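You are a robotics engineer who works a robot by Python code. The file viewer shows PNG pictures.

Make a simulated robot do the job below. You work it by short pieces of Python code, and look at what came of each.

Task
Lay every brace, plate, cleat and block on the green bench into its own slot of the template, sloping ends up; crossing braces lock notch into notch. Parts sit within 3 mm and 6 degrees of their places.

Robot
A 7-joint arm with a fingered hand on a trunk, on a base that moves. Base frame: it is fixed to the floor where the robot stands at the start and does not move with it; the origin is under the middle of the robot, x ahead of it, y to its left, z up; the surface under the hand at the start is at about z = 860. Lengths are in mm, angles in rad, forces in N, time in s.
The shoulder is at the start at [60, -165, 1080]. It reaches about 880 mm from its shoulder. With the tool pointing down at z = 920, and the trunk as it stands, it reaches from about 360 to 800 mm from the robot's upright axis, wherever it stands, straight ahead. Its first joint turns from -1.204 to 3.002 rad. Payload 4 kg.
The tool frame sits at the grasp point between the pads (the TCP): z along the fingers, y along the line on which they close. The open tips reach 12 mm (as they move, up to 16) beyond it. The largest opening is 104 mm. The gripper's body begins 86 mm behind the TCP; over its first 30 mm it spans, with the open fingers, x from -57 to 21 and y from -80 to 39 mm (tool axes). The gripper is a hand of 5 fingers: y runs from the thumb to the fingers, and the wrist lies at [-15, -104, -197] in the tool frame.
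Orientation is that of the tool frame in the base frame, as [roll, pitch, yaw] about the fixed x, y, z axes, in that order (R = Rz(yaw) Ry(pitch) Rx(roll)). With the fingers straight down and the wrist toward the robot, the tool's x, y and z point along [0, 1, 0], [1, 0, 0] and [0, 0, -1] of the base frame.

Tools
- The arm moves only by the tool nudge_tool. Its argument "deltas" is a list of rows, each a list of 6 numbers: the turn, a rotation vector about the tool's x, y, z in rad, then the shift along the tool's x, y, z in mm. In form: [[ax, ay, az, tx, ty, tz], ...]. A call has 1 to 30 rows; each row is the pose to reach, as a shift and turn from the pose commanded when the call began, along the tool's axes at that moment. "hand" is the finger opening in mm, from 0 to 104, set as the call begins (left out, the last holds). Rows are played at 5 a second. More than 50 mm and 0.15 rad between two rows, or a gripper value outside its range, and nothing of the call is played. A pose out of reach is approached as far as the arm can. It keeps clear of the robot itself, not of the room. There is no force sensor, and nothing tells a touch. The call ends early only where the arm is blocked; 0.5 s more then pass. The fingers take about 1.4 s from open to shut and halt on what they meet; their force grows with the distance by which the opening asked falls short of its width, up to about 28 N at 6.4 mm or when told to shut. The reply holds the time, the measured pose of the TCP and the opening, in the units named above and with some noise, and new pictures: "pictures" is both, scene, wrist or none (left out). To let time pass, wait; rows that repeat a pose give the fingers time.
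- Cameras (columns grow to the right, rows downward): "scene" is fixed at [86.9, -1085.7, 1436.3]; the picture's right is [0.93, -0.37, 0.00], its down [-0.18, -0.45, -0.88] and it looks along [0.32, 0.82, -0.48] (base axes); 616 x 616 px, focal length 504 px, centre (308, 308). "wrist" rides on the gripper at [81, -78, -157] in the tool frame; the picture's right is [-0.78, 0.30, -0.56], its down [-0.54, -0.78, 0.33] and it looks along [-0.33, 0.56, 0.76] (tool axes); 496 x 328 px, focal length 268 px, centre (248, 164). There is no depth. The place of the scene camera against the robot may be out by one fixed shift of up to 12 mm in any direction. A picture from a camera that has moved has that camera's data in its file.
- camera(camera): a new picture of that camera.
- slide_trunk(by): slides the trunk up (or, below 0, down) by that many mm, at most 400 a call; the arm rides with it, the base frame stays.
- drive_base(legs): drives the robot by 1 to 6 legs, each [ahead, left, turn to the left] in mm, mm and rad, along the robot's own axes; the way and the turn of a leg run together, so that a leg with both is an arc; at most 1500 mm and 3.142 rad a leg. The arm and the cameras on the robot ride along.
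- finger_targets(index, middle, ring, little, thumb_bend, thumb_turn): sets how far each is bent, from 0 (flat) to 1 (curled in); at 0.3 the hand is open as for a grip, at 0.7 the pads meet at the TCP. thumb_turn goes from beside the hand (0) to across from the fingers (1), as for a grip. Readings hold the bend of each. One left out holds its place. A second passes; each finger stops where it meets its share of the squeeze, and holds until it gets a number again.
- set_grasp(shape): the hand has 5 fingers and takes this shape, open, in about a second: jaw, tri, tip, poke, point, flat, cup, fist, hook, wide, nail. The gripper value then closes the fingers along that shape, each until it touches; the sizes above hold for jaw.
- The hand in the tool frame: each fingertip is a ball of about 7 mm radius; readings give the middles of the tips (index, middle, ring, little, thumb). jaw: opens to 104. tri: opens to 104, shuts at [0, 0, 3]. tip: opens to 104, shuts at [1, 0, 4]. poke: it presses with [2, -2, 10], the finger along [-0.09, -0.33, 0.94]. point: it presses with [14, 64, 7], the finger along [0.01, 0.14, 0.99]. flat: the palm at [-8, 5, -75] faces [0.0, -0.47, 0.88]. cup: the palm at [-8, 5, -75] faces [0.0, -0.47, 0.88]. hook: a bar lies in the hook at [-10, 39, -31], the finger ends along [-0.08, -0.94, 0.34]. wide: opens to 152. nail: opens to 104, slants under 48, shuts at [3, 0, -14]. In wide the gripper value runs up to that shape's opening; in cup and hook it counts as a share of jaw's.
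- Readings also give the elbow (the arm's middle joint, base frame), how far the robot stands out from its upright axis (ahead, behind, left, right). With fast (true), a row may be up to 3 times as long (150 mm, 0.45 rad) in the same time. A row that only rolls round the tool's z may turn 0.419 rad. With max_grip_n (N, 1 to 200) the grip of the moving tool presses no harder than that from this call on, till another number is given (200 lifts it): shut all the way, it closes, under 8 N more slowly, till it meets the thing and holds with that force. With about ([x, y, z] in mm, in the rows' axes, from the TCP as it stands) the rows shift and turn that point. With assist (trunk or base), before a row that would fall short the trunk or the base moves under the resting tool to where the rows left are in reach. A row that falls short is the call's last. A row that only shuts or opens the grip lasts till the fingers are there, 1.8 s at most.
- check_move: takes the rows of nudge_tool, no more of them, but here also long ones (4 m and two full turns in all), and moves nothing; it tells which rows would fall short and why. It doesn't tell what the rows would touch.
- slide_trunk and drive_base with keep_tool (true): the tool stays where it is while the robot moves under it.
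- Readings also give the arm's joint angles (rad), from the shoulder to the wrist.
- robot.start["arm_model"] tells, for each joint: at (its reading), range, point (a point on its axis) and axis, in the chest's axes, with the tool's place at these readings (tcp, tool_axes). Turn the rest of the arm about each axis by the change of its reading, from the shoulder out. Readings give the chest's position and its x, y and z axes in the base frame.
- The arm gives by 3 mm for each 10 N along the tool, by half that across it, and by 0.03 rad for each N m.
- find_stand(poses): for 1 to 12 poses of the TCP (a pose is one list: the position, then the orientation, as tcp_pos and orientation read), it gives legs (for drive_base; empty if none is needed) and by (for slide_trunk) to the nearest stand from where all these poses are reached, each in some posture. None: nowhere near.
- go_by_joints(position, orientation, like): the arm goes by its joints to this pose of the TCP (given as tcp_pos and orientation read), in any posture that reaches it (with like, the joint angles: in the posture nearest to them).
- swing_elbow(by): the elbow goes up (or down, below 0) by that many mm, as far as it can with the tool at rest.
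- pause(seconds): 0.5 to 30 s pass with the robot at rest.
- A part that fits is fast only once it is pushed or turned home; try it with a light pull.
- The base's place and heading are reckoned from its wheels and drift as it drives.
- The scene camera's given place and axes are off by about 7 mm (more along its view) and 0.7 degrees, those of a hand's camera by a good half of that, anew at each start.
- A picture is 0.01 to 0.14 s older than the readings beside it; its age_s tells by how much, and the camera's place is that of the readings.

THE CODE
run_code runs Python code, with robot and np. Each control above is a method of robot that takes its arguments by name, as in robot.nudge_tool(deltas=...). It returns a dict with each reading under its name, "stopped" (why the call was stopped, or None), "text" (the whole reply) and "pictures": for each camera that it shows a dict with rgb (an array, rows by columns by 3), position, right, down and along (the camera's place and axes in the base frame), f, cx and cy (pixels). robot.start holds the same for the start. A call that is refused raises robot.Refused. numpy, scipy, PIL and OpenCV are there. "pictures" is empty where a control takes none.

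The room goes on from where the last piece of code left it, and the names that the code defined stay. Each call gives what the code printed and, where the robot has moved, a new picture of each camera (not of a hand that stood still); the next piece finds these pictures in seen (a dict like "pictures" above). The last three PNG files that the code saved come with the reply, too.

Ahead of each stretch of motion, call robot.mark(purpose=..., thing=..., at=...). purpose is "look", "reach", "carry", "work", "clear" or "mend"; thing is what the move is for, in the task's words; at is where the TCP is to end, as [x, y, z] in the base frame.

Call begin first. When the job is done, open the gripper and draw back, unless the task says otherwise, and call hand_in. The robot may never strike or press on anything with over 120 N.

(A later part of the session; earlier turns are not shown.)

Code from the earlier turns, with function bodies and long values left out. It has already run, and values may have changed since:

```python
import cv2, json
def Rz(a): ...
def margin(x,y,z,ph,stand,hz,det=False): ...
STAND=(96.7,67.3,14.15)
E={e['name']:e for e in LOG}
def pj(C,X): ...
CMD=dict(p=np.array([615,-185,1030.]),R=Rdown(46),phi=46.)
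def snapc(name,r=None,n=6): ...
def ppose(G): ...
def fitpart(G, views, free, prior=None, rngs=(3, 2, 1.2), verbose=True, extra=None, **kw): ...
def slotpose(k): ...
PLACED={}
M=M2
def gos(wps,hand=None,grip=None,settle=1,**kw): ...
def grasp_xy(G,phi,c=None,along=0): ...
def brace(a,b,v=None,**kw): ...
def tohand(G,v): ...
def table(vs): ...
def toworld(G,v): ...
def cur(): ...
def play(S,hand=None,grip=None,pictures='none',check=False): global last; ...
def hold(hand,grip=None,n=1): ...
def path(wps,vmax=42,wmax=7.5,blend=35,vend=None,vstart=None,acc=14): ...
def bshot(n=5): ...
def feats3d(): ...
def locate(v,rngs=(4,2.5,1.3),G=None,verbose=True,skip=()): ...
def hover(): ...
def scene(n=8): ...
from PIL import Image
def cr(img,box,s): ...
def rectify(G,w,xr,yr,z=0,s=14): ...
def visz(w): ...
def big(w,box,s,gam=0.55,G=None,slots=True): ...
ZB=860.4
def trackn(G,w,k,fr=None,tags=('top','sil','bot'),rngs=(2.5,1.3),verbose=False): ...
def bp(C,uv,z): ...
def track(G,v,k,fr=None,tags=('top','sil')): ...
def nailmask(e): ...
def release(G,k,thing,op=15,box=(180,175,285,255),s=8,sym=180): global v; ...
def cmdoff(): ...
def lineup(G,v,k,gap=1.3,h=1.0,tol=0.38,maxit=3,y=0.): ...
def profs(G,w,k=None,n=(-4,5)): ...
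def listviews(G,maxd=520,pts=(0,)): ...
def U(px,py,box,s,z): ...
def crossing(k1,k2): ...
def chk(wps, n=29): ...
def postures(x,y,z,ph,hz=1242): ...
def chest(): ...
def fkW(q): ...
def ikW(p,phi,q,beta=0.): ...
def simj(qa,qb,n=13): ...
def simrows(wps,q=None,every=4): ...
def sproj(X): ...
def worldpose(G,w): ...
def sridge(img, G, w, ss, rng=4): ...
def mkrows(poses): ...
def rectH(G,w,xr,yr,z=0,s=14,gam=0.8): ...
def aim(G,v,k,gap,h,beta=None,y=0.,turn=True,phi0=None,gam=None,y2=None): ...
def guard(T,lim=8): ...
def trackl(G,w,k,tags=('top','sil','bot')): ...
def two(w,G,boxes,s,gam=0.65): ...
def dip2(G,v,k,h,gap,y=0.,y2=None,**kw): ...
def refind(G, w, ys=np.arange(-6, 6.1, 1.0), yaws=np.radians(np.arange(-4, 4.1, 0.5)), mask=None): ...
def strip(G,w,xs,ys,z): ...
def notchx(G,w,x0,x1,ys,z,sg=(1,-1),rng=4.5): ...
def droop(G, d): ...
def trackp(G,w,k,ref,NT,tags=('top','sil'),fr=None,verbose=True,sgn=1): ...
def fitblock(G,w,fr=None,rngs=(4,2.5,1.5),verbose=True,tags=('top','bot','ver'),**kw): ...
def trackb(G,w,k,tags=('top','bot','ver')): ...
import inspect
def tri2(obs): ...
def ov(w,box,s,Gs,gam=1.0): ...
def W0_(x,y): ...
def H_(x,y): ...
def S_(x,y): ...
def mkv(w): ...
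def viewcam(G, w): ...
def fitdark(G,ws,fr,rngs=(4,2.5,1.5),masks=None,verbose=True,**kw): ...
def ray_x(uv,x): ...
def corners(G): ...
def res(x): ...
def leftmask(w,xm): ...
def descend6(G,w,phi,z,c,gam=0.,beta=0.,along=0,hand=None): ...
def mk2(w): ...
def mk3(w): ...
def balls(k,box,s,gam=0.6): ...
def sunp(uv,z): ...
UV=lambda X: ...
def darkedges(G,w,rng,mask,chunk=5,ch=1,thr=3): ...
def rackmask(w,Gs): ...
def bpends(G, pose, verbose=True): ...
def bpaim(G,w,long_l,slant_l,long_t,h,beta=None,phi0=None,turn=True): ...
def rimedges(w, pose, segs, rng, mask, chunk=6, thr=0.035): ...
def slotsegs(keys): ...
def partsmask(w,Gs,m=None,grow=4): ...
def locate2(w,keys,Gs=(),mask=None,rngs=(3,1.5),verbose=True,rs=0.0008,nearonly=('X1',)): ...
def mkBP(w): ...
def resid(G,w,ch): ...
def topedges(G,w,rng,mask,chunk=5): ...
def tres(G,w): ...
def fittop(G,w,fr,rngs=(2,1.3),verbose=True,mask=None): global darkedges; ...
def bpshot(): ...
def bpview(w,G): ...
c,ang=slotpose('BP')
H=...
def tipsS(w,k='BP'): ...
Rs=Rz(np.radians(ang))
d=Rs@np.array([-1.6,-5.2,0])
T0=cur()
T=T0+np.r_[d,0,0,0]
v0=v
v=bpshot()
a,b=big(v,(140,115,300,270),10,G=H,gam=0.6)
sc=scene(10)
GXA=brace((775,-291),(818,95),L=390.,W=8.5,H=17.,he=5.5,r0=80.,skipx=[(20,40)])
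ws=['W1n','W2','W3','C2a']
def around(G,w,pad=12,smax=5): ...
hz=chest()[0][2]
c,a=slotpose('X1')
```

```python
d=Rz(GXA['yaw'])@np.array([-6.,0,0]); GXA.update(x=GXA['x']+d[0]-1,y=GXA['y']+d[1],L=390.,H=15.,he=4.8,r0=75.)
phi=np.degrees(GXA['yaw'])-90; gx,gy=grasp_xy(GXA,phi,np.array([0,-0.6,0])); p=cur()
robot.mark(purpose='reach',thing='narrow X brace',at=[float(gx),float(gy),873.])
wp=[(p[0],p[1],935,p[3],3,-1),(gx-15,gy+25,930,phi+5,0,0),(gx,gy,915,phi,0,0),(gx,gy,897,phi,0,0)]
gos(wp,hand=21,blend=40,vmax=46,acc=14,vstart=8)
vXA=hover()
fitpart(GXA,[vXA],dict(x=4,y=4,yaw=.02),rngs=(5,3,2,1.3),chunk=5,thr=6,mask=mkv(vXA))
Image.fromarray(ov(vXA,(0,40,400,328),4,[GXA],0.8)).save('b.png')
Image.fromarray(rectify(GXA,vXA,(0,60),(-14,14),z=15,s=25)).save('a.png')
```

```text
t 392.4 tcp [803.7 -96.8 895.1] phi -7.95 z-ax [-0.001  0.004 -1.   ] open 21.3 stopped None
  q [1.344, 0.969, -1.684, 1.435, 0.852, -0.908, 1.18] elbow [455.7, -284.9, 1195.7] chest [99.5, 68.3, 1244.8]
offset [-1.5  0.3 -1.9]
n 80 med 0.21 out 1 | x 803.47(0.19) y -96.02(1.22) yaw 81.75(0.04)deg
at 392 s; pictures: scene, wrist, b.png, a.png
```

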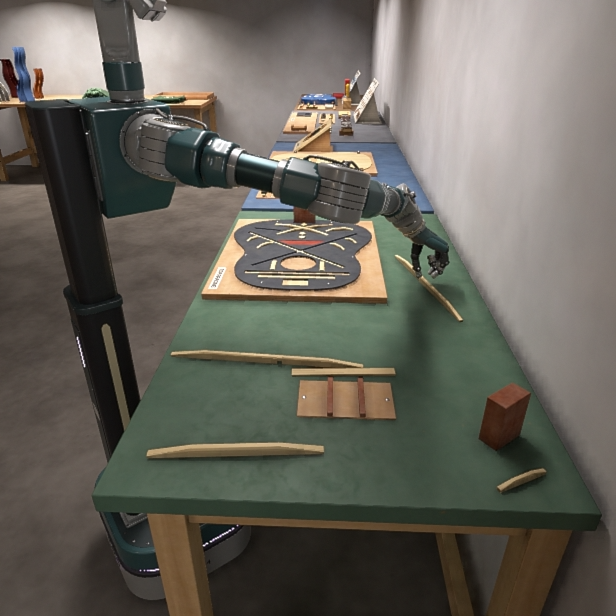

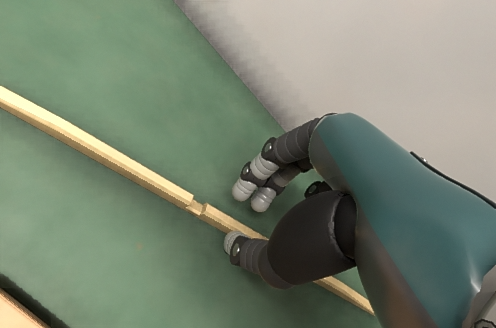

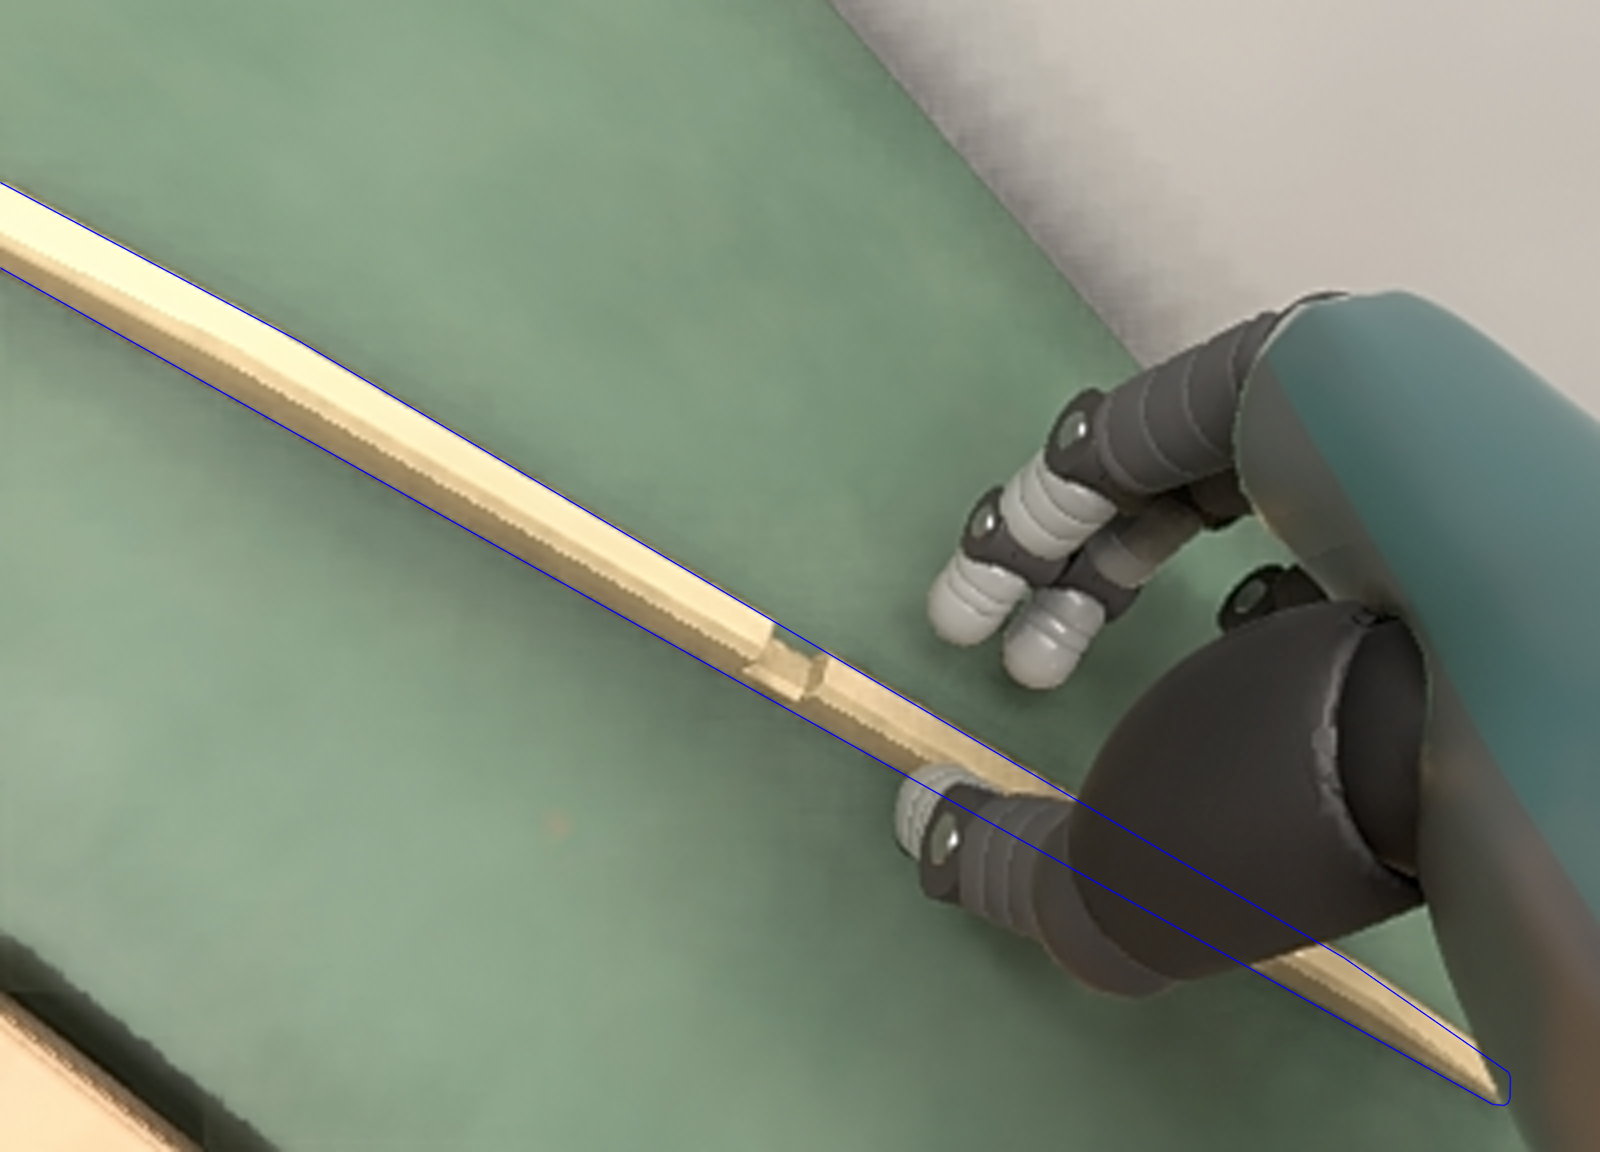

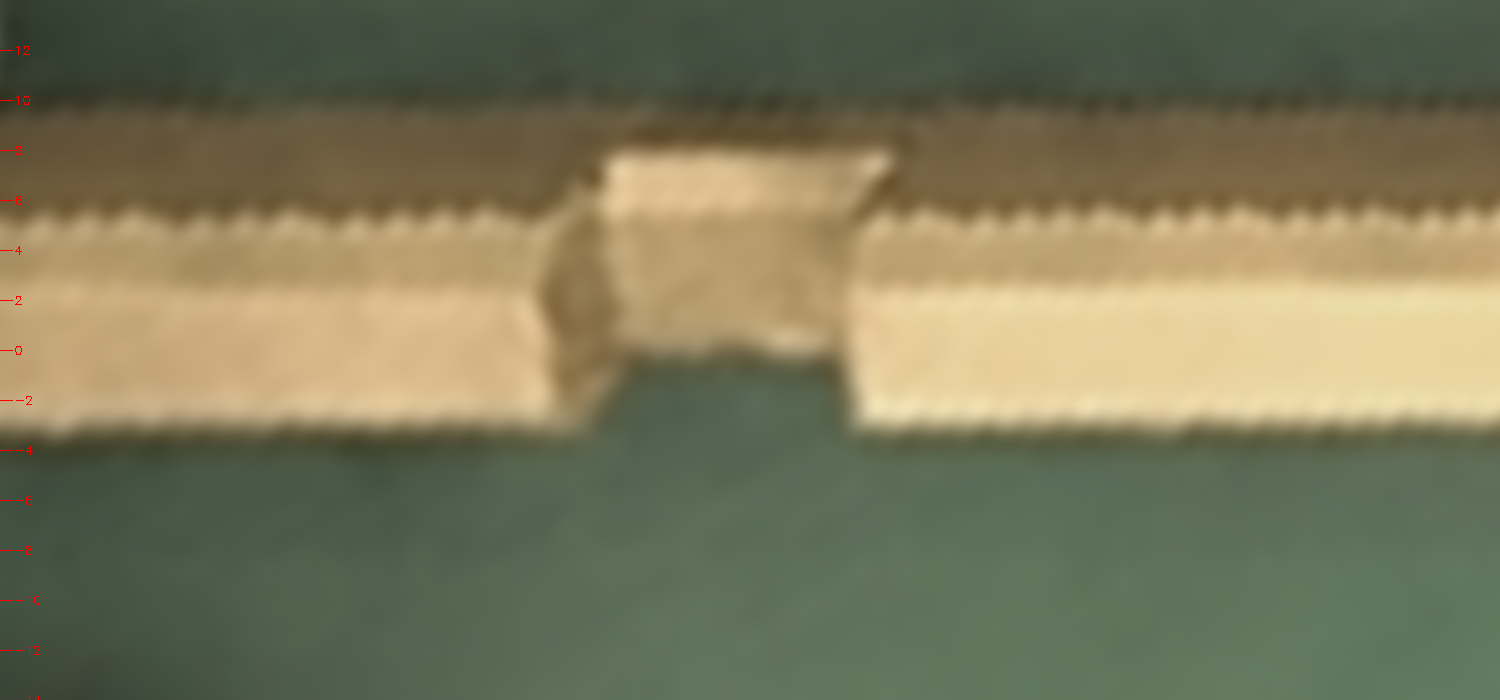

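```python
NTA=dict(x0=24.,x1=36.2,ys=np.linspace(-1.2,1.2,7),z=15.,sg=(-1,1))
def setx(G,w,NT,mid):
    for i in range(2):
        n=notchx(G,w,**NT); p,R=ppose(G); dq=R[:,0]*(n.mean()-mid); G['x']+=dq[0]; G['y']+=dq[1]
    n=notchx(G,w,**NT); print('notch',np.round(n,2),'width %.2f'%(n[1]-n[0]))
setx(GXA,vXA,NTA,30.1)
fitpart(GXA,[vXA],dict(x=3,y=3,yaw=.02,H=1,he=1,r0=6),rngs=(2,1.3),chunk=5,thr=6,mask=mkv(vXA)); setx(GXA,vXA,NTA,30.1)
phi=np.degrees(GXA['yaw'])-90
descend6(GXA,vXA,phi,874.6,np.array([0,-0.6,0]),along=-0.5)
g=bshot(); print(E[g]['pose'][0],E[g]['r']['fingertips'])
GH=tohand(GXA,g); print({k:round(float(GH[k]),3) for k in('x','y','z','yaw','pit','rol')})
fitpart(GH,[g],dict(x=.3,y=2,yaw=.02),rngs=(3,2,1.3),chunk=5,thr=6,mask=mkv(g)); setx(GH,g,NTA,30.1)
Image.fromarray(ov(g,(0,40,400,328),4,[GH],0.8)).save('b.png')
```

```text
notch [24.08 36.12] width 12.04
n 81 med 0.03 out 0 | x 803.96(0.37) y -96.54(2.55) yaw 81.89(0.03)deg H 13.64(0.14) he 5.09(0.53) r0 69.53(2.95)
notch [24.1 36.1] width 11.99
t 393.5 tcp [803.6 -98.1 872.6] phi -7.95 z-ax [-0.001  0.004 -1.   ] open 21.3 stopped None
  q [1.304, 0.949, -1.688, 1.4, 0.826, -0.869, 1.199] elbow [456.6, -279.6, 1186.3] chest [99.5, 68.3, 1244.7]
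[803.62783825 -98.5148992  873.3432853 ] [[8.7, 17.1, 3.7], [-8.5, 18.0, 4.8], [-25.1, -7.2, -55.3], [-35.9, -9.1, -61.0], [-0.4, -19.2, 3.4]]
{'x': 0.323, 'y': 0.06, 'z': 12.944, 'yaw': -0.003, 'pit': 0.003, 'rol': -0.001}
n 86 med 0.03 out 0 | x 0.47(0.28) y -0.20(0.04) yaw -0.12(0.02)deg
notch [24.15 36.05] width 11.89
at 394 s; pictures: scene, wrist, b.png
```

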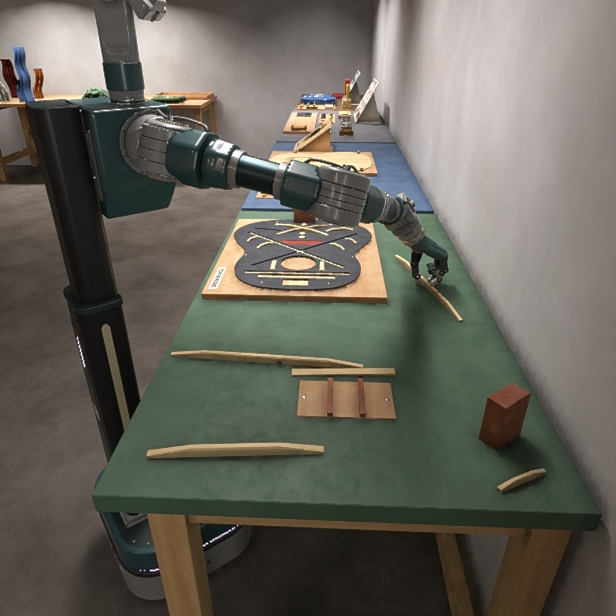

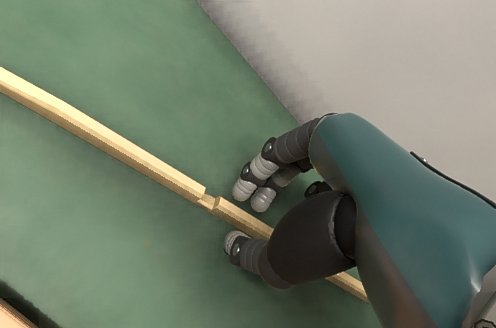

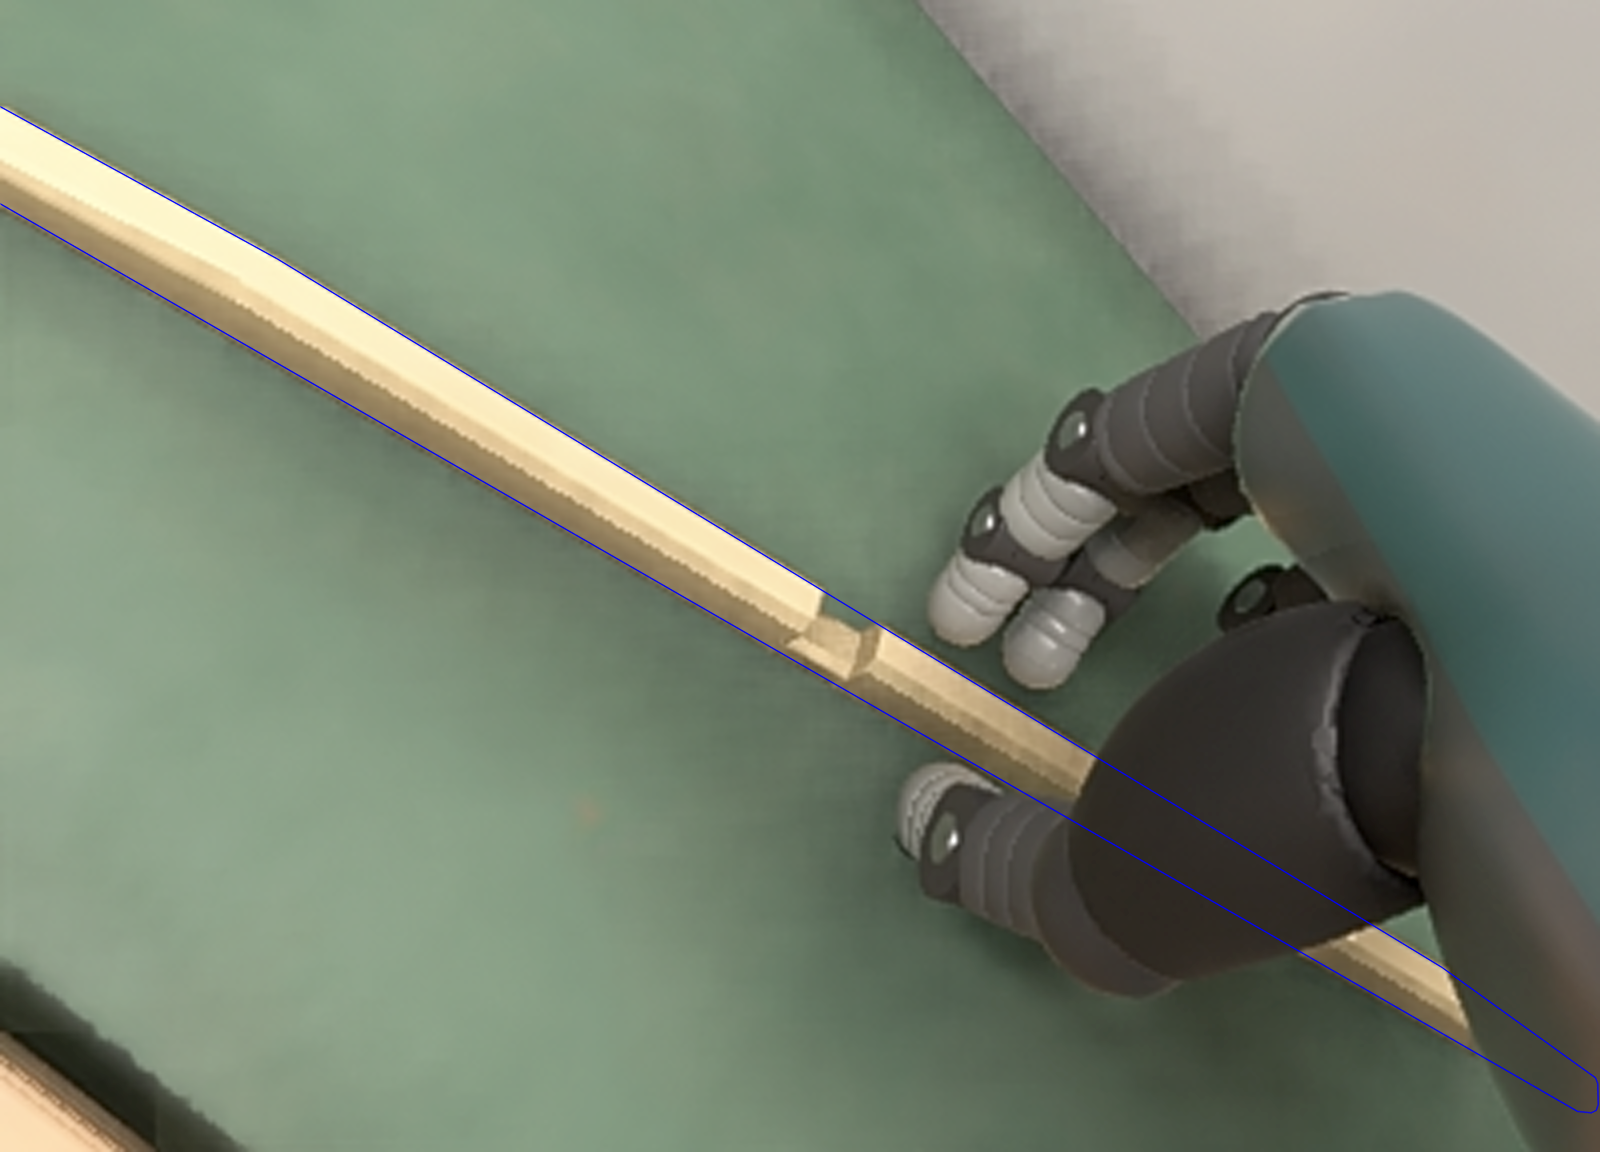

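```python
r=hold(0,grip=7,n=5)
g2=bshot(); G=dict(GH); fitpart(G,[g2],dict(x=.3,y=2,yaw=.02),rngs=(3,2,1.3),chunk=5,thr=6,mask=mkv(g2)); setx(G,g2,NTA,30.1); print({k:round(float(G[k]),3) for k in('x','y','z','yaw','pit','rol')})
if r['opening']>3.5:
    cS,aS=slotpose('X1'); robot.mark(purpose='carry',thing='narrow X brace',at=[float(cS[0]),float(cS[1]),898.])
    T0=cur(); play([T0+[0,0,d,0,0,0] for d in (1.5,4,7,10,13,16)])
    g3=bshot(); print(E[g3]['r']['opening'],E[g3]['r']['fingertips']); GH=G; G=dict(GH)
    fitpart(G,[g3],dict(x=.3,y=2,yaw=.02),rngs=(3,2,1.3),chunk=5,thr=6,mask=mkv(g3)); setx(G,g3,NTA,30.1); print({k:round(float(G[k]),3) for k in('x','y','z','yaw','pit','rol')})
    Image.fromarray(ov(g3,(0,40,400,328),4,[G],0.8)).save('b.png')
    sc=scene(10); print(np.round(sridge(sc['rgb'],G,g3,[-180,-150,-110,-70,110,150,180]),1)); Image.fromarray(cr(sc['rgb'],(385,235,475,330),14)).save('a.png')
```

```text
t 395.6 open 3.7 tips [[9.0, 9.5, 4.4], [-8.0, 8.9, 3.8], [0.2, -10.1, 3.1]]
n 75 med 0.44 out 37 | x -0.14(0.29) y 0.77(0.08) yaw -1.23(0.04)deg
notch [24.16 36.04] width 11.89
{'x': -0.187, 'y': 0.767, 'z': 12.944, 'yaw': -0.021, 'pit': 0.003, 'rol': -0.001}
3.6 [[9.0, 9.5, 4.4], [-7.9, 8.2, 3.7], [-24.9, -4.1, -65.6], [-37.6, -5.5, -70.2], [1.2, -11.1, 3.4]]
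n 45 med 0.01 out 7 | x -0.19(0.30) y -0.63(0.06) yaw -2.05(0.03)deg
notch [24.18 36.02] width 11.84
{'x': -0.627, 'y': -0.647, 'z': 12.944, 'yaw': -0.036, 'pit': 0.003, 'rol': -0.001}
[-3.7 -1.2 -0.2  1.8  2.5  2.8  3.1]
at 397 s; pictures: scene, wrist, b.png, a.png
```

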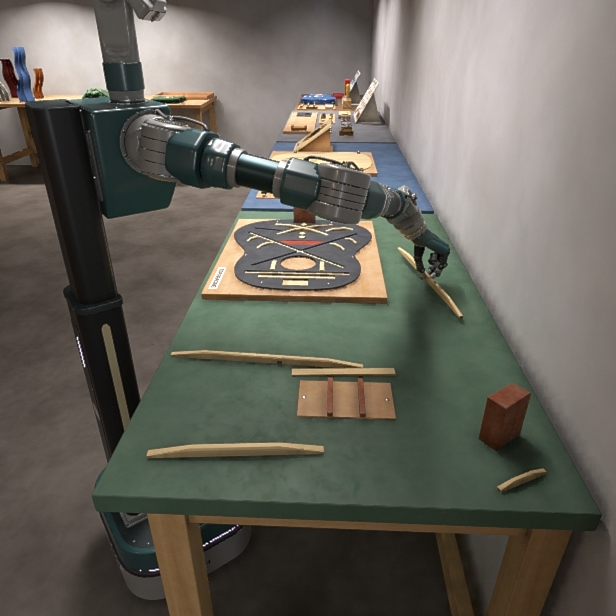

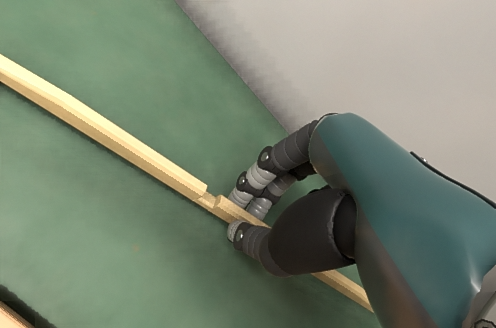

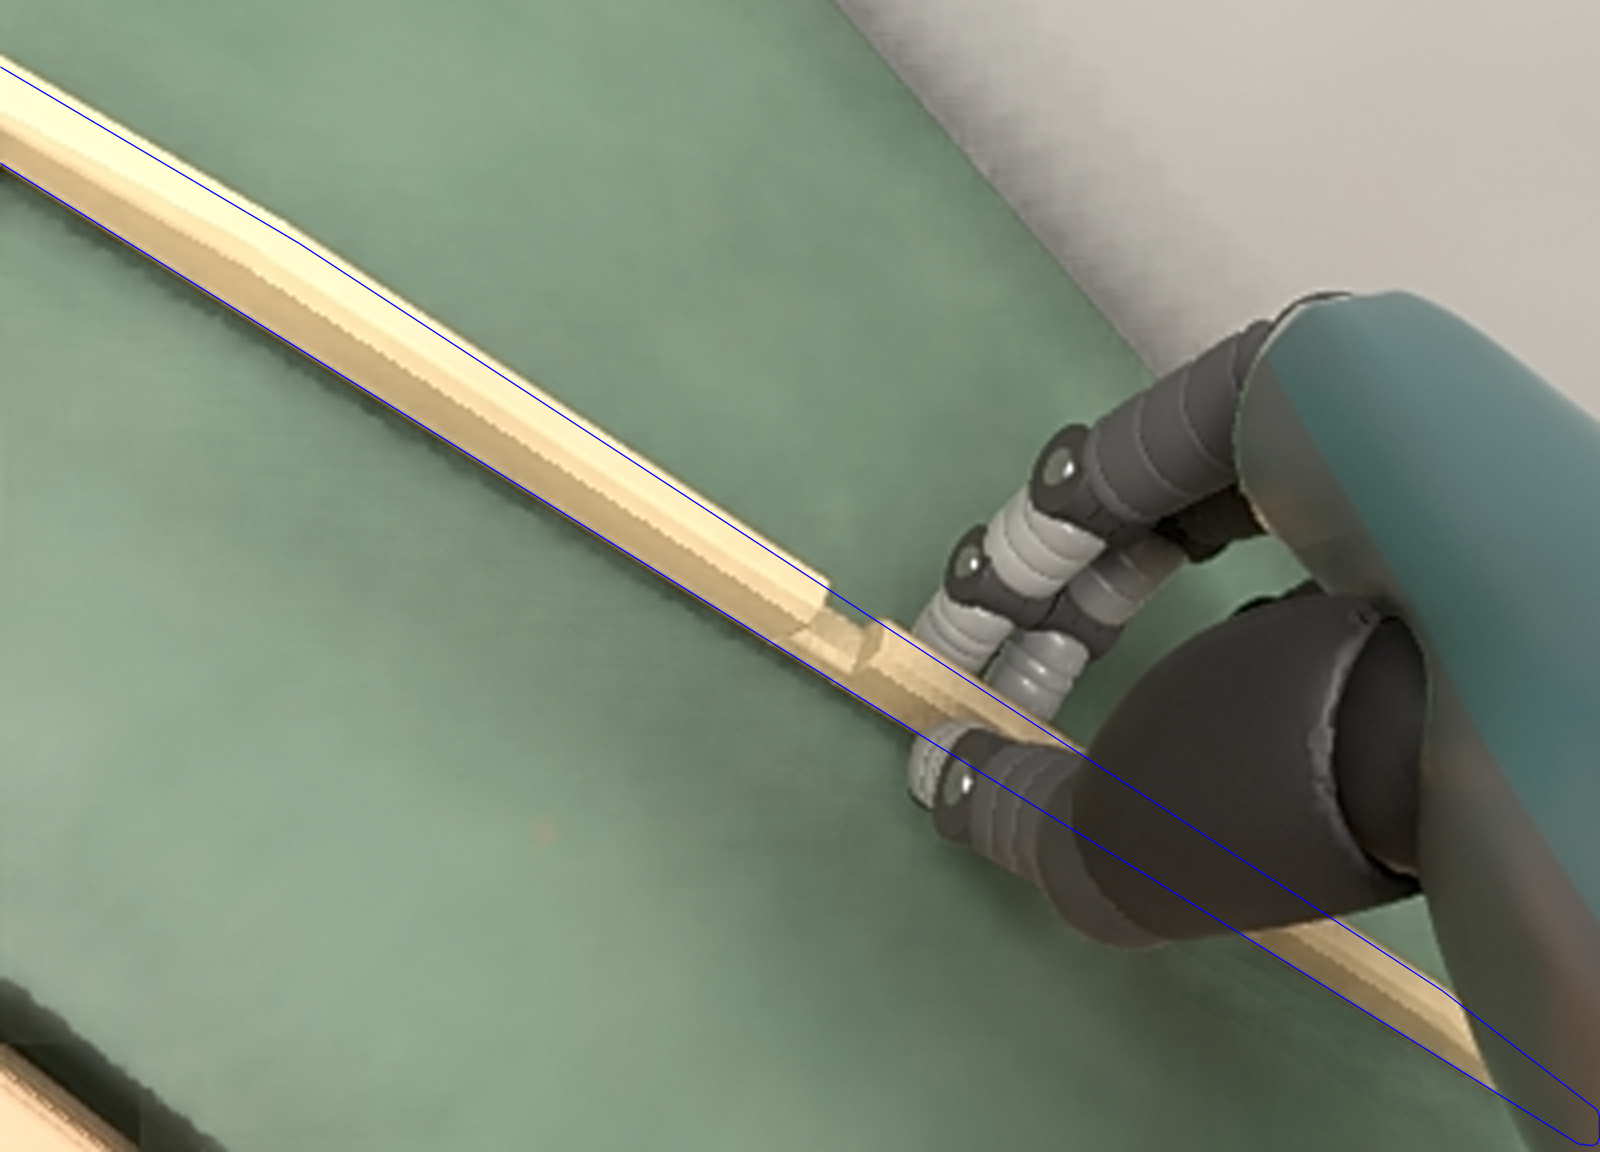

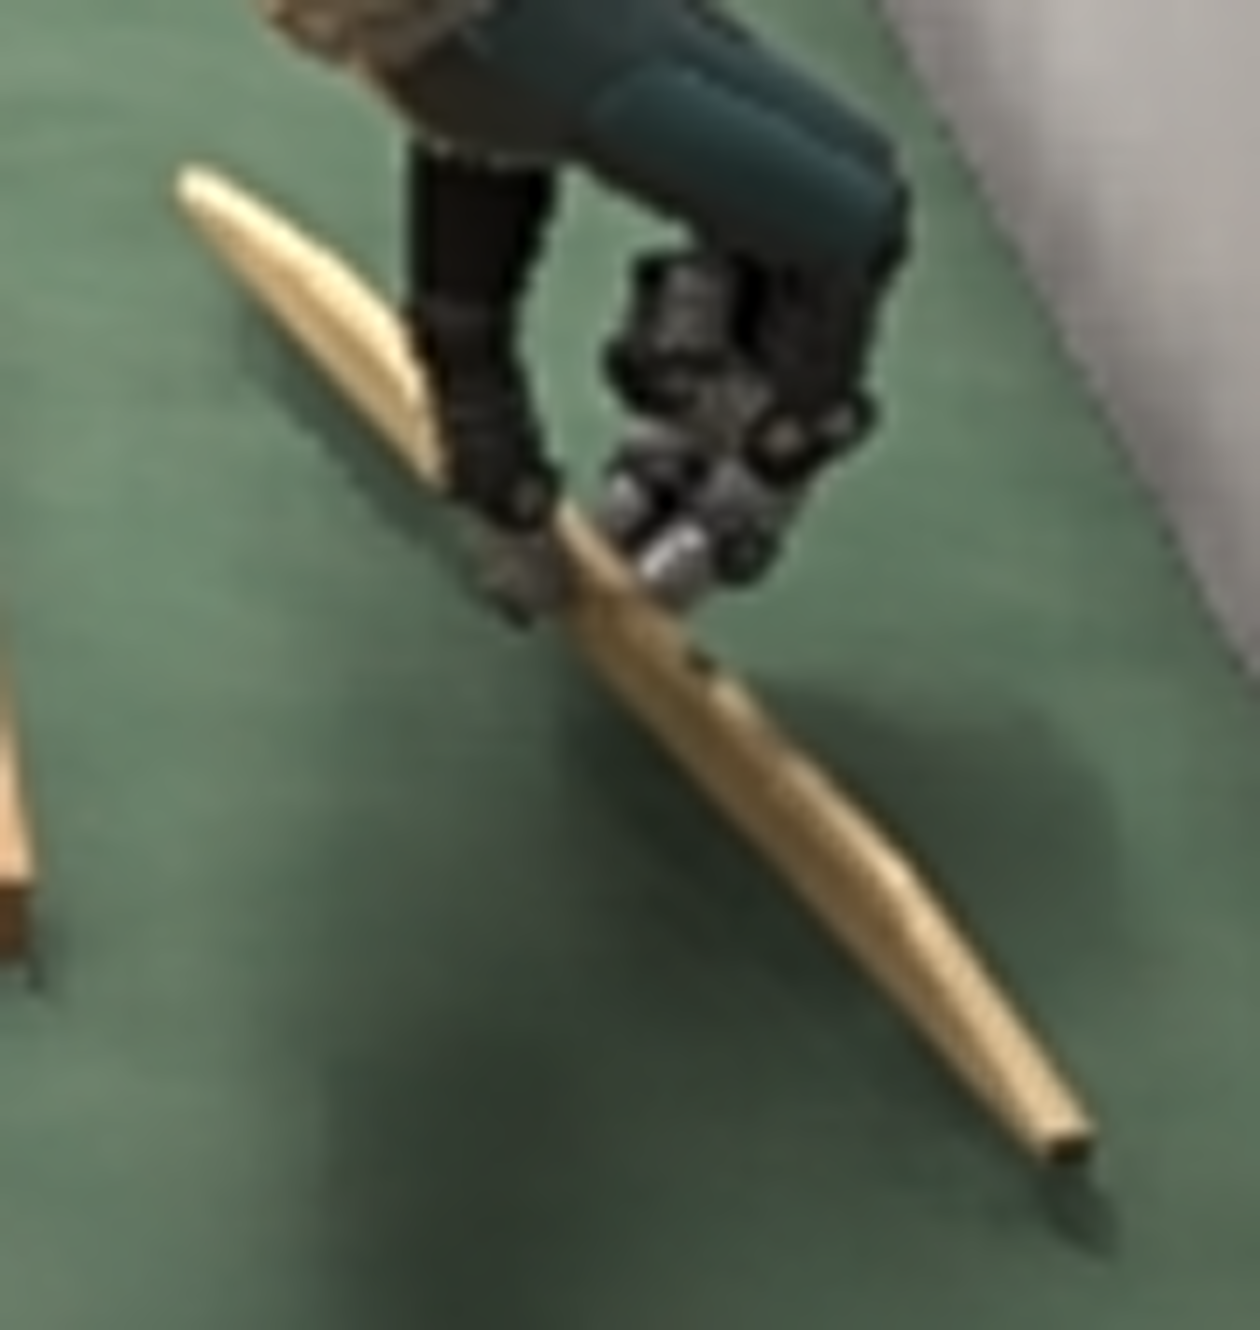

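```python
for w in(g,g2,g3):
    G=dict(GH,y=0.,yaw=np.radians({g:-0.1,g2:-1.2,g3:-2.}[w]),rol=np.radians(0 if w==g else -6))
    fitpart(G,[w],dict(x=.3,y=2,yaw=.02,rol=.2),rngs=(4,2,1.3),chunk=5,thr=6,mask=mkv(w)); setx(G,w,NTA,30.1)
G3=G
Image.fromarray(np.vstack([rectify(toworld(dict(Gq,rol=0.),w),w,(0,130),(-8,14),z=15,s=13) for w,Gq in((g,dict(GH,y=-0.2,yaw=np.radians(-0.12))),(g3,G3))])).save('a.png')
Image.fromarray(ov(g3,(0,40,400,328),4,[G3],0.8)).save('b.png')
print(np.round(sridge(sc['rgb'],G3,g3,[-180,-150,-110,-70,110,150,180]),1))
```

```text
n 87 med 0.03 out 0 | x -0.04(0.28) y -0.33(0.07) yaw -0.14(0.02)deg rol 0.62(0.34)deg
notch [24.15 36.05] width 11.89
n 73 med 0.05 out 0 | x 0.10(0.28) y -0.50(0.08) yaw -1.35(0.03)deg rol 6.88(0.34)deg
notch [24.18 36.03] width 11.85
n 74 med 0.08 out 11 | x 0.22(0.29) y -1.20(0.07) yaw -2.13(0.03)deg rol 11.14(0.38)deg
notch [24.34 35.86] width 11.53
[-4.2 -3.1 -2.1 -0.9  0.3  1.7  2.4]
at 397 s; pictures: a.png, b.png
```

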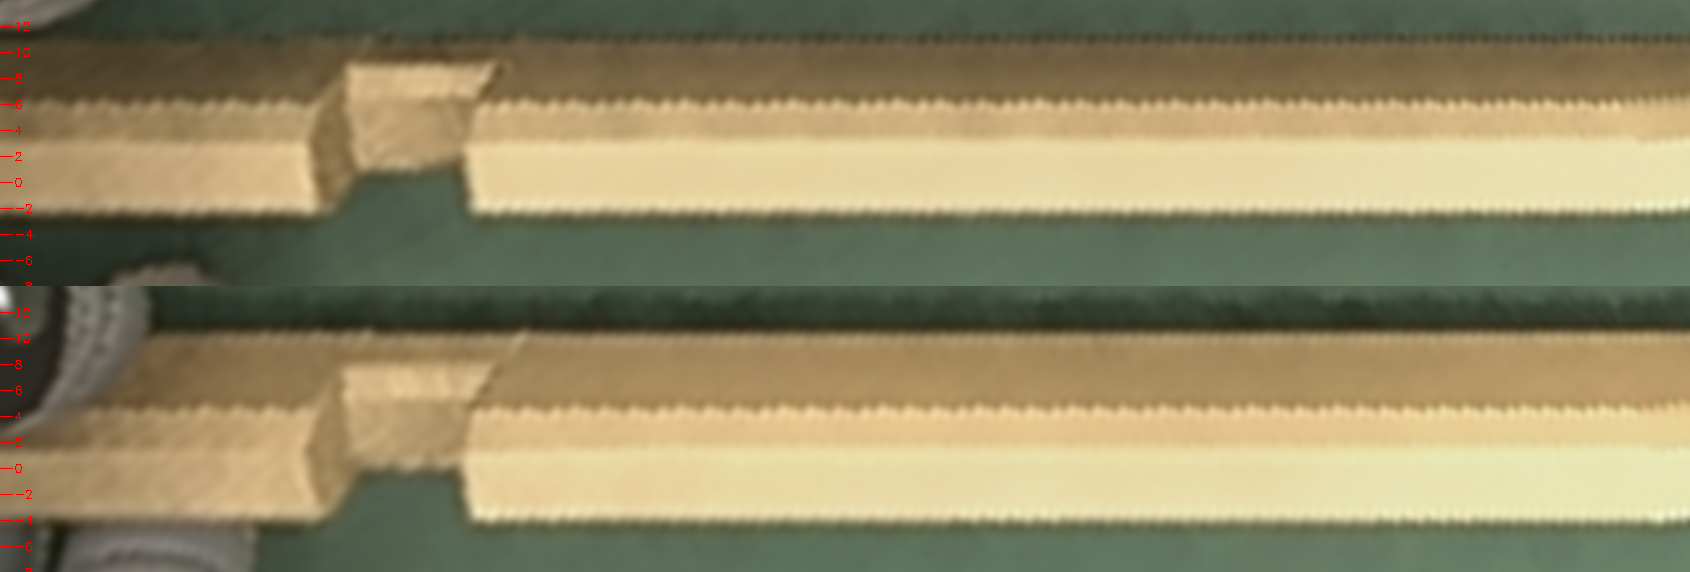

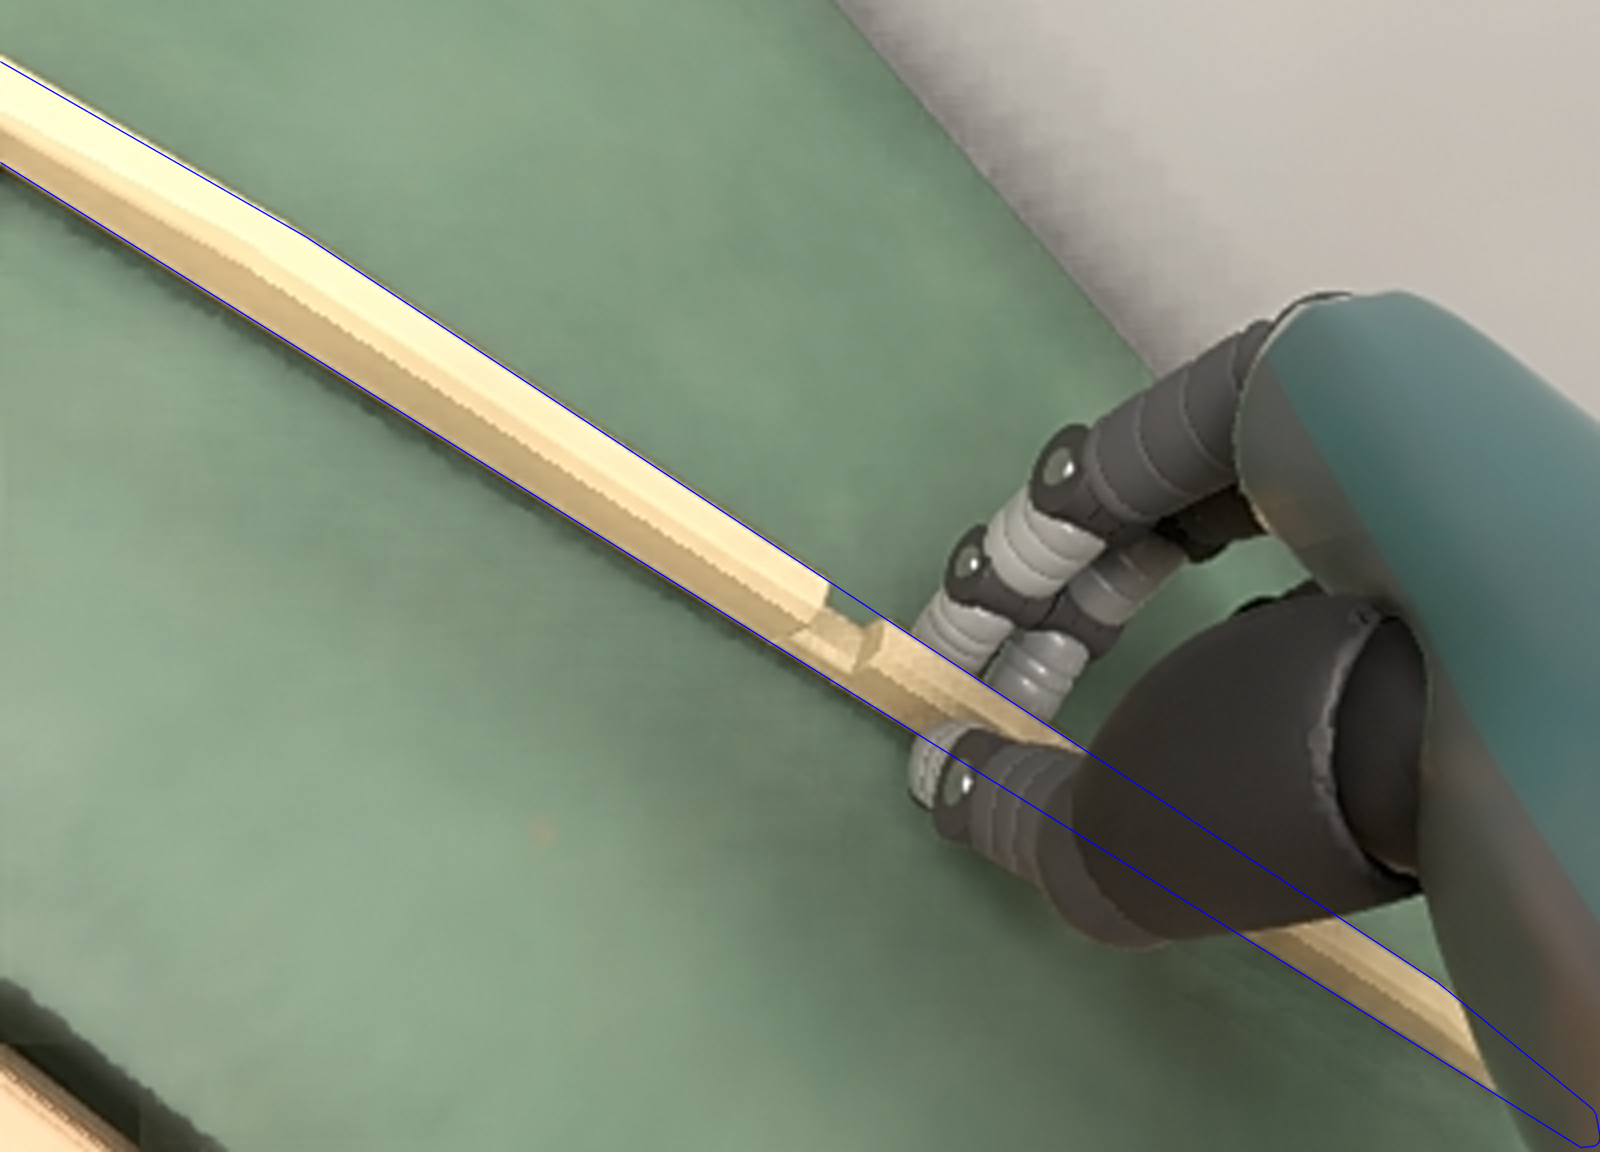

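```python
import inspect
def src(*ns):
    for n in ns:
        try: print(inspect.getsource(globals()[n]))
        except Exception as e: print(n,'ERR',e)
def pg(G): return {k:(round(float(v),2) if np.isscalar(v) and not isinstance(v,str) else '..') for k,v in G.items()}
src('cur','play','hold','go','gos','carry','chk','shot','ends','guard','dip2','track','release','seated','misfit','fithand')
print(CMD); print(pg(G3))
```

```text
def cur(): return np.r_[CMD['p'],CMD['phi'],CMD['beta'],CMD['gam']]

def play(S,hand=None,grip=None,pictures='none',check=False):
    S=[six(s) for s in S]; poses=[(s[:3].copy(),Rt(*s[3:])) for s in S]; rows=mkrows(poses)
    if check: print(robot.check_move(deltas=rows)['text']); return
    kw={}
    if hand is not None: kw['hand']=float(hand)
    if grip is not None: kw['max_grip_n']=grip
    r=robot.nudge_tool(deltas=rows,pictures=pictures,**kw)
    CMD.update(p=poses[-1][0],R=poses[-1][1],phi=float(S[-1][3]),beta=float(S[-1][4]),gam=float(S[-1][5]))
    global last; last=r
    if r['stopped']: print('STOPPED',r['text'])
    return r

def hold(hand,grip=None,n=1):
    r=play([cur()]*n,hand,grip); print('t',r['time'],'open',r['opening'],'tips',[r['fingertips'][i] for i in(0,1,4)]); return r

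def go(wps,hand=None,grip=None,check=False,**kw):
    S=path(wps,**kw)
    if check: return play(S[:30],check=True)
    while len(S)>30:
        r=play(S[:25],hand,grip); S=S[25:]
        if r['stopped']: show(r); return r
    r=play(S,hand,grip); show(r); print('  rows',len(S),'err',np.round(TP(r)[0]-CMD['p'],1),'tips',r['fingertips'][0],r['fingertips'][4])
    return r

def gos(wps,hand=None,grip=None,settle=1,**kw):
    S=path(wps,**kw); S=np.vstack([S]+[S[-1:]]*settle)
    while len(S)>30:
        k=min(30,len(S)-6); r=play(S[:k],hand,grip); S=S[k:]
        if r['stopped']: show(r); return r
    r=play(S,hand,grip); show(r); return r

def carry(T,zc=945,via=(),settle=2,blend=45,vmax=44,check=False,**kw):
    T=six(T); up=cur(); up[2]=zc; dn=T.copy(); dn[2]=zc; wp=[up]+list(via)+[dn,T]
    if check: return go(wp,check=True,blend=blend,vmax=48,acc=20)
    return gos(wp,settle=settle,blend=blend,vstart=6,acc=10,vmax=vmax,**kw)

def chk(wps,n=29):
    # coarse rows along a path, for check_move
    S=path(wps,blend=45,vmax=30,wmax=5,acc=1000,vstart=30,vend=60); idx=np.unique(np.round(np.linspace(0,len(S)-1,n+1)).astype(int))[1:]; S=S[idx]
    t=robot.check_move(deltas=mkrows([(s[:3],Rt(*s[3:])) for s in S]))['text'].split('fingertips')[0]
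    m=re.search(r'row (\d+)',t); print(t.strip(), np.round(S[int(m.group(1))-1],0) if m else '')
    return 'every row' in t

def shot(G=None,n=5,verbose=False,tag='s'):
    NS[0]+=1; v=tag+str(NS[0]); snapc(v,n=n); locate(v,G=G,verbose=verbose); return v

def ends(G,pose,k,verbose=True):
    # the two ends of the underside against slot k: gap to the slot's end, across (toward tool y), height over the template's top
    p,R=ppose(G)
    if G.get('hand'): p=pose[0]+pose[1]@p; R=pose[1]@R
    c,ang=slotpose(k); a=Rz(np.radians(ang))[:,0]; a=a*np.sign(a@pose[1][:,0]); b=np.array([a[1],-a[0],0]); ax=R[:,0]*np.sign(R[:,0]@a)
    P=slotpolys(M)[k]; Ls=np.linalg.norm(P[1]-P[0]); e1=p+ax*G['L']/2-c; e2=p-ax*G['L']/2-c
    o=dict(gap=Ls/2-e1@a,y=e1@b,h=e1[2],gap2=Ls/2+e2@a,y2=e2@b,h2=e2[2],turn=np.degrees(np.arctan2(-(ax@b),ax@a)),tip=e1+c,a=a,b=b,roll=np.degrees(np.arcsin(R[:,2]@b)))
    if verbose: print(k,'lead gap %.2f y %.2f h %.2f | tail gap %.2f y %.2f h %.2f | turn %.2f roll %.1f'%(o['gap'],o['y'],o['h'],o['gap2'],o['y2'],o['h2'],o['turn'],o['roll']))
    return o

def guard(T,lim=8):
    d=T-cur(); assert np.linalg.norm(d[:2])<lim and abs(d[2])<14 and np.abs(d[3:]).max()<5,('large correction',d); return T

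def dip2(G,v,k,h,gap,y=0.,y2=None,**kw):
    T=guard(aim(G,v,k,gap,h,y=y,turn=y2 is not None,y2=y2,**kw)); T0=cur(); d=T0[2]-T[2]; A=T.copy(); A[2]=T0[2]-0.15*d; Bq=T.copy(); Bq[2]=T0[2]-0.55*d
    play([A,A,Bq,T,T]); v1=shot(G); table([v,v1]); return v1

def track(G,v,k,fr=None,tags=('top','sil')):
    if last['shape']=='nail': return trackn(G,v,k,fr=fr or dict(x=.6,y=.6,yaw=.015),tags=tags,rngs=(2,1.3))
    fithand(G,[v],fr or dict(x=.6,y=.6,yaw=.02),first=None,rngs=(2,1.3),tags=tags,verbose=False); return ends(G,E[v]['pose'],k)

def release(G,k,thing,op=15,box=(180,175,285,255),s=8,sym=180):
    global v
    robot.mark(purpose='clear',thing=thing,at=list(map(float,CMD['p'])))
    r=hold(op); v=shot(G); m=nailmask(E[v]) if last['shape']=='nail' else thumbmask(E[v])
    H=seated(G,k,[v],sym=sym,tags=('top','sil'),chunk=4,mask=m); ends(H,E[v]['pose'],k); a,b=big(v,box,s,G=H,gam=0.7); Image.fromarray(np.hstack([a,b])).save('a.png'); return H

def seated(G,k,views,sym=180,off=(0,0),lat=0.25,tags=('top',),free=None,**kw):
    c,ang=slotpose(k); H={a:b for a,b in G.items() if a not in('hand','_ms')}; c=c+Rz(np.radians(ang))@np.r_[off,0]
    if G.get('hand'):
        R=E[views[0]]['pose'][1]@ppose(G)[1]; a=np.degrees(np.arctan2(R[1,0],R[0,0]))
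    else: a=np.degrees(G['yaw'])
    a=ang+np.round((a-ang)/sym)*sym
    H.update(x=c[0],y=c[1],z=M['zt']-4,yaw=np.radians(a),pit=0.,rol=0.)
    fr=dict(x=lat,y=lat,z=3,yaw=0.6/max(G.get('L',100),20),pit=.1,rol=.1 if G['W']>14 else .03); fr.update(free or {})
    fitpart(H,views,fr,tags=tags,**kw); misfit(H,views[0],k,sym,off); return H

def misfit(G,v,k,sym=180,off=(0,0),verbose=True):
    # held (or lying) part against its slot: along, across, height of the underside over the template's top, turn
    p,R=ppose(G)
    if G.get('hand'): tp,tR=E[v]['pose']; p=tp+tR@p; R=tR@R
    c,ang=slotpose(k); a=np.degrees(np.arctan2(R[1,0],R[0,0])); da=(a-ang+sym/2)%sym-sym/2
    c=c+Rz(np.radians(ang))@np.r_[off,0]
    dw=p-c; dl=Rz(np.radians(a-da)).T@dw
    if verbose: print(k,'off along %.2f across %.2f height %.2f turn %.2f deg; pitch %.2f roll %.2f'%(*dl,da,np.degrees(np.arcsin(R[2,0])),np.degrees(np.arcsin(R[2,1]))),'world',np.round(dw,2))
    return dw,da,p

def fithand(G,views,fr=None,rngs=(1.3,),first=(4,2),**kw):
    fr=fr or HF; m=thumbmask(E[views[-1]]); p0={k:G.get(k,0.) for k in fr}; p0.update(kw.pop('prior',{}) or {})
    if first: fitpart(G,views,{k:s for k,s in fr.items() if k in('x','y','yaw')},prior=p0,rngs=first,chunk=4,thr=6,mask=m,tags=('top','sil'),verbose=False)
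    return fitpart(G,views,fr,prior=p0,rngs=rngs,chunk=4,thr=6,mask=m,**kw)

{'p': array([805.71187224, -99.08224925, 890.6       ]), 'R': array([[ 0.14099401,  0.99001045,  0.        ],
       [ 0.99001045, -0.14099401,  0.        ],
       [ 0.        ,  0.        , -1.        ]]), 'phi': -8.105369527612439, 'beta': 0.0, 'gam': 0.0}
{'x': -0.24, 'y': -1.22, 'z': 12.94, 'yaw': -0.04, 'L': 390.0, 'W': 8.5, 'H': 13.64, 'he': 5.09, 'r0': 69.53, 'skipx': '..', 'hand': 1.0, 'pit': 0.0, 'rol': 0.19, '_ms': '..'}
at 397 s; pictures: none, as the robot has not moved
```

```python
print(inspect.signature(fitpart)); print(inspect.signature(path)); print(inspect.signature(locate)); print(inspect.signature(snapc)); print(NTA)
print(g3)
im=around(G3,g3); Image.fromarray(im).save('a.png')
sc=scene(8); Image.fromarray(np.clip(cv2.resize(sc['rgb'],None,fx=2,fy=2,interpolation=cv2.INTER_CUBIC),0,255).astype(np.uint8)).save('b.png')
Image.fromarray(cr(E[g3]['pic']['rgb'],(0,0,496,328),3)).save('c.png')
```

```text
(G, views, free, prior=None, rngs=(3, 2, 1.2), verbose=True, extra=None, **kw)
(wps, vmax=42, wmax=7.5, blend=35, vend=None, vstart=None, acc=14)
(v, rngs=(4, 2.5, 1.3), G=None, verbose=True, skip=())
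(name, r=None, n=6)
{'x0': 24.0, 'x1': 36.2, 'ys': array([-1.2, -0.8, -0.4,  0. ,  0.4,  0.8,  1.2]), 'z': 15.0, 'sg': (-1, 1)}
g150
at 397 s; pictures: a.png, b.png, c.png
```

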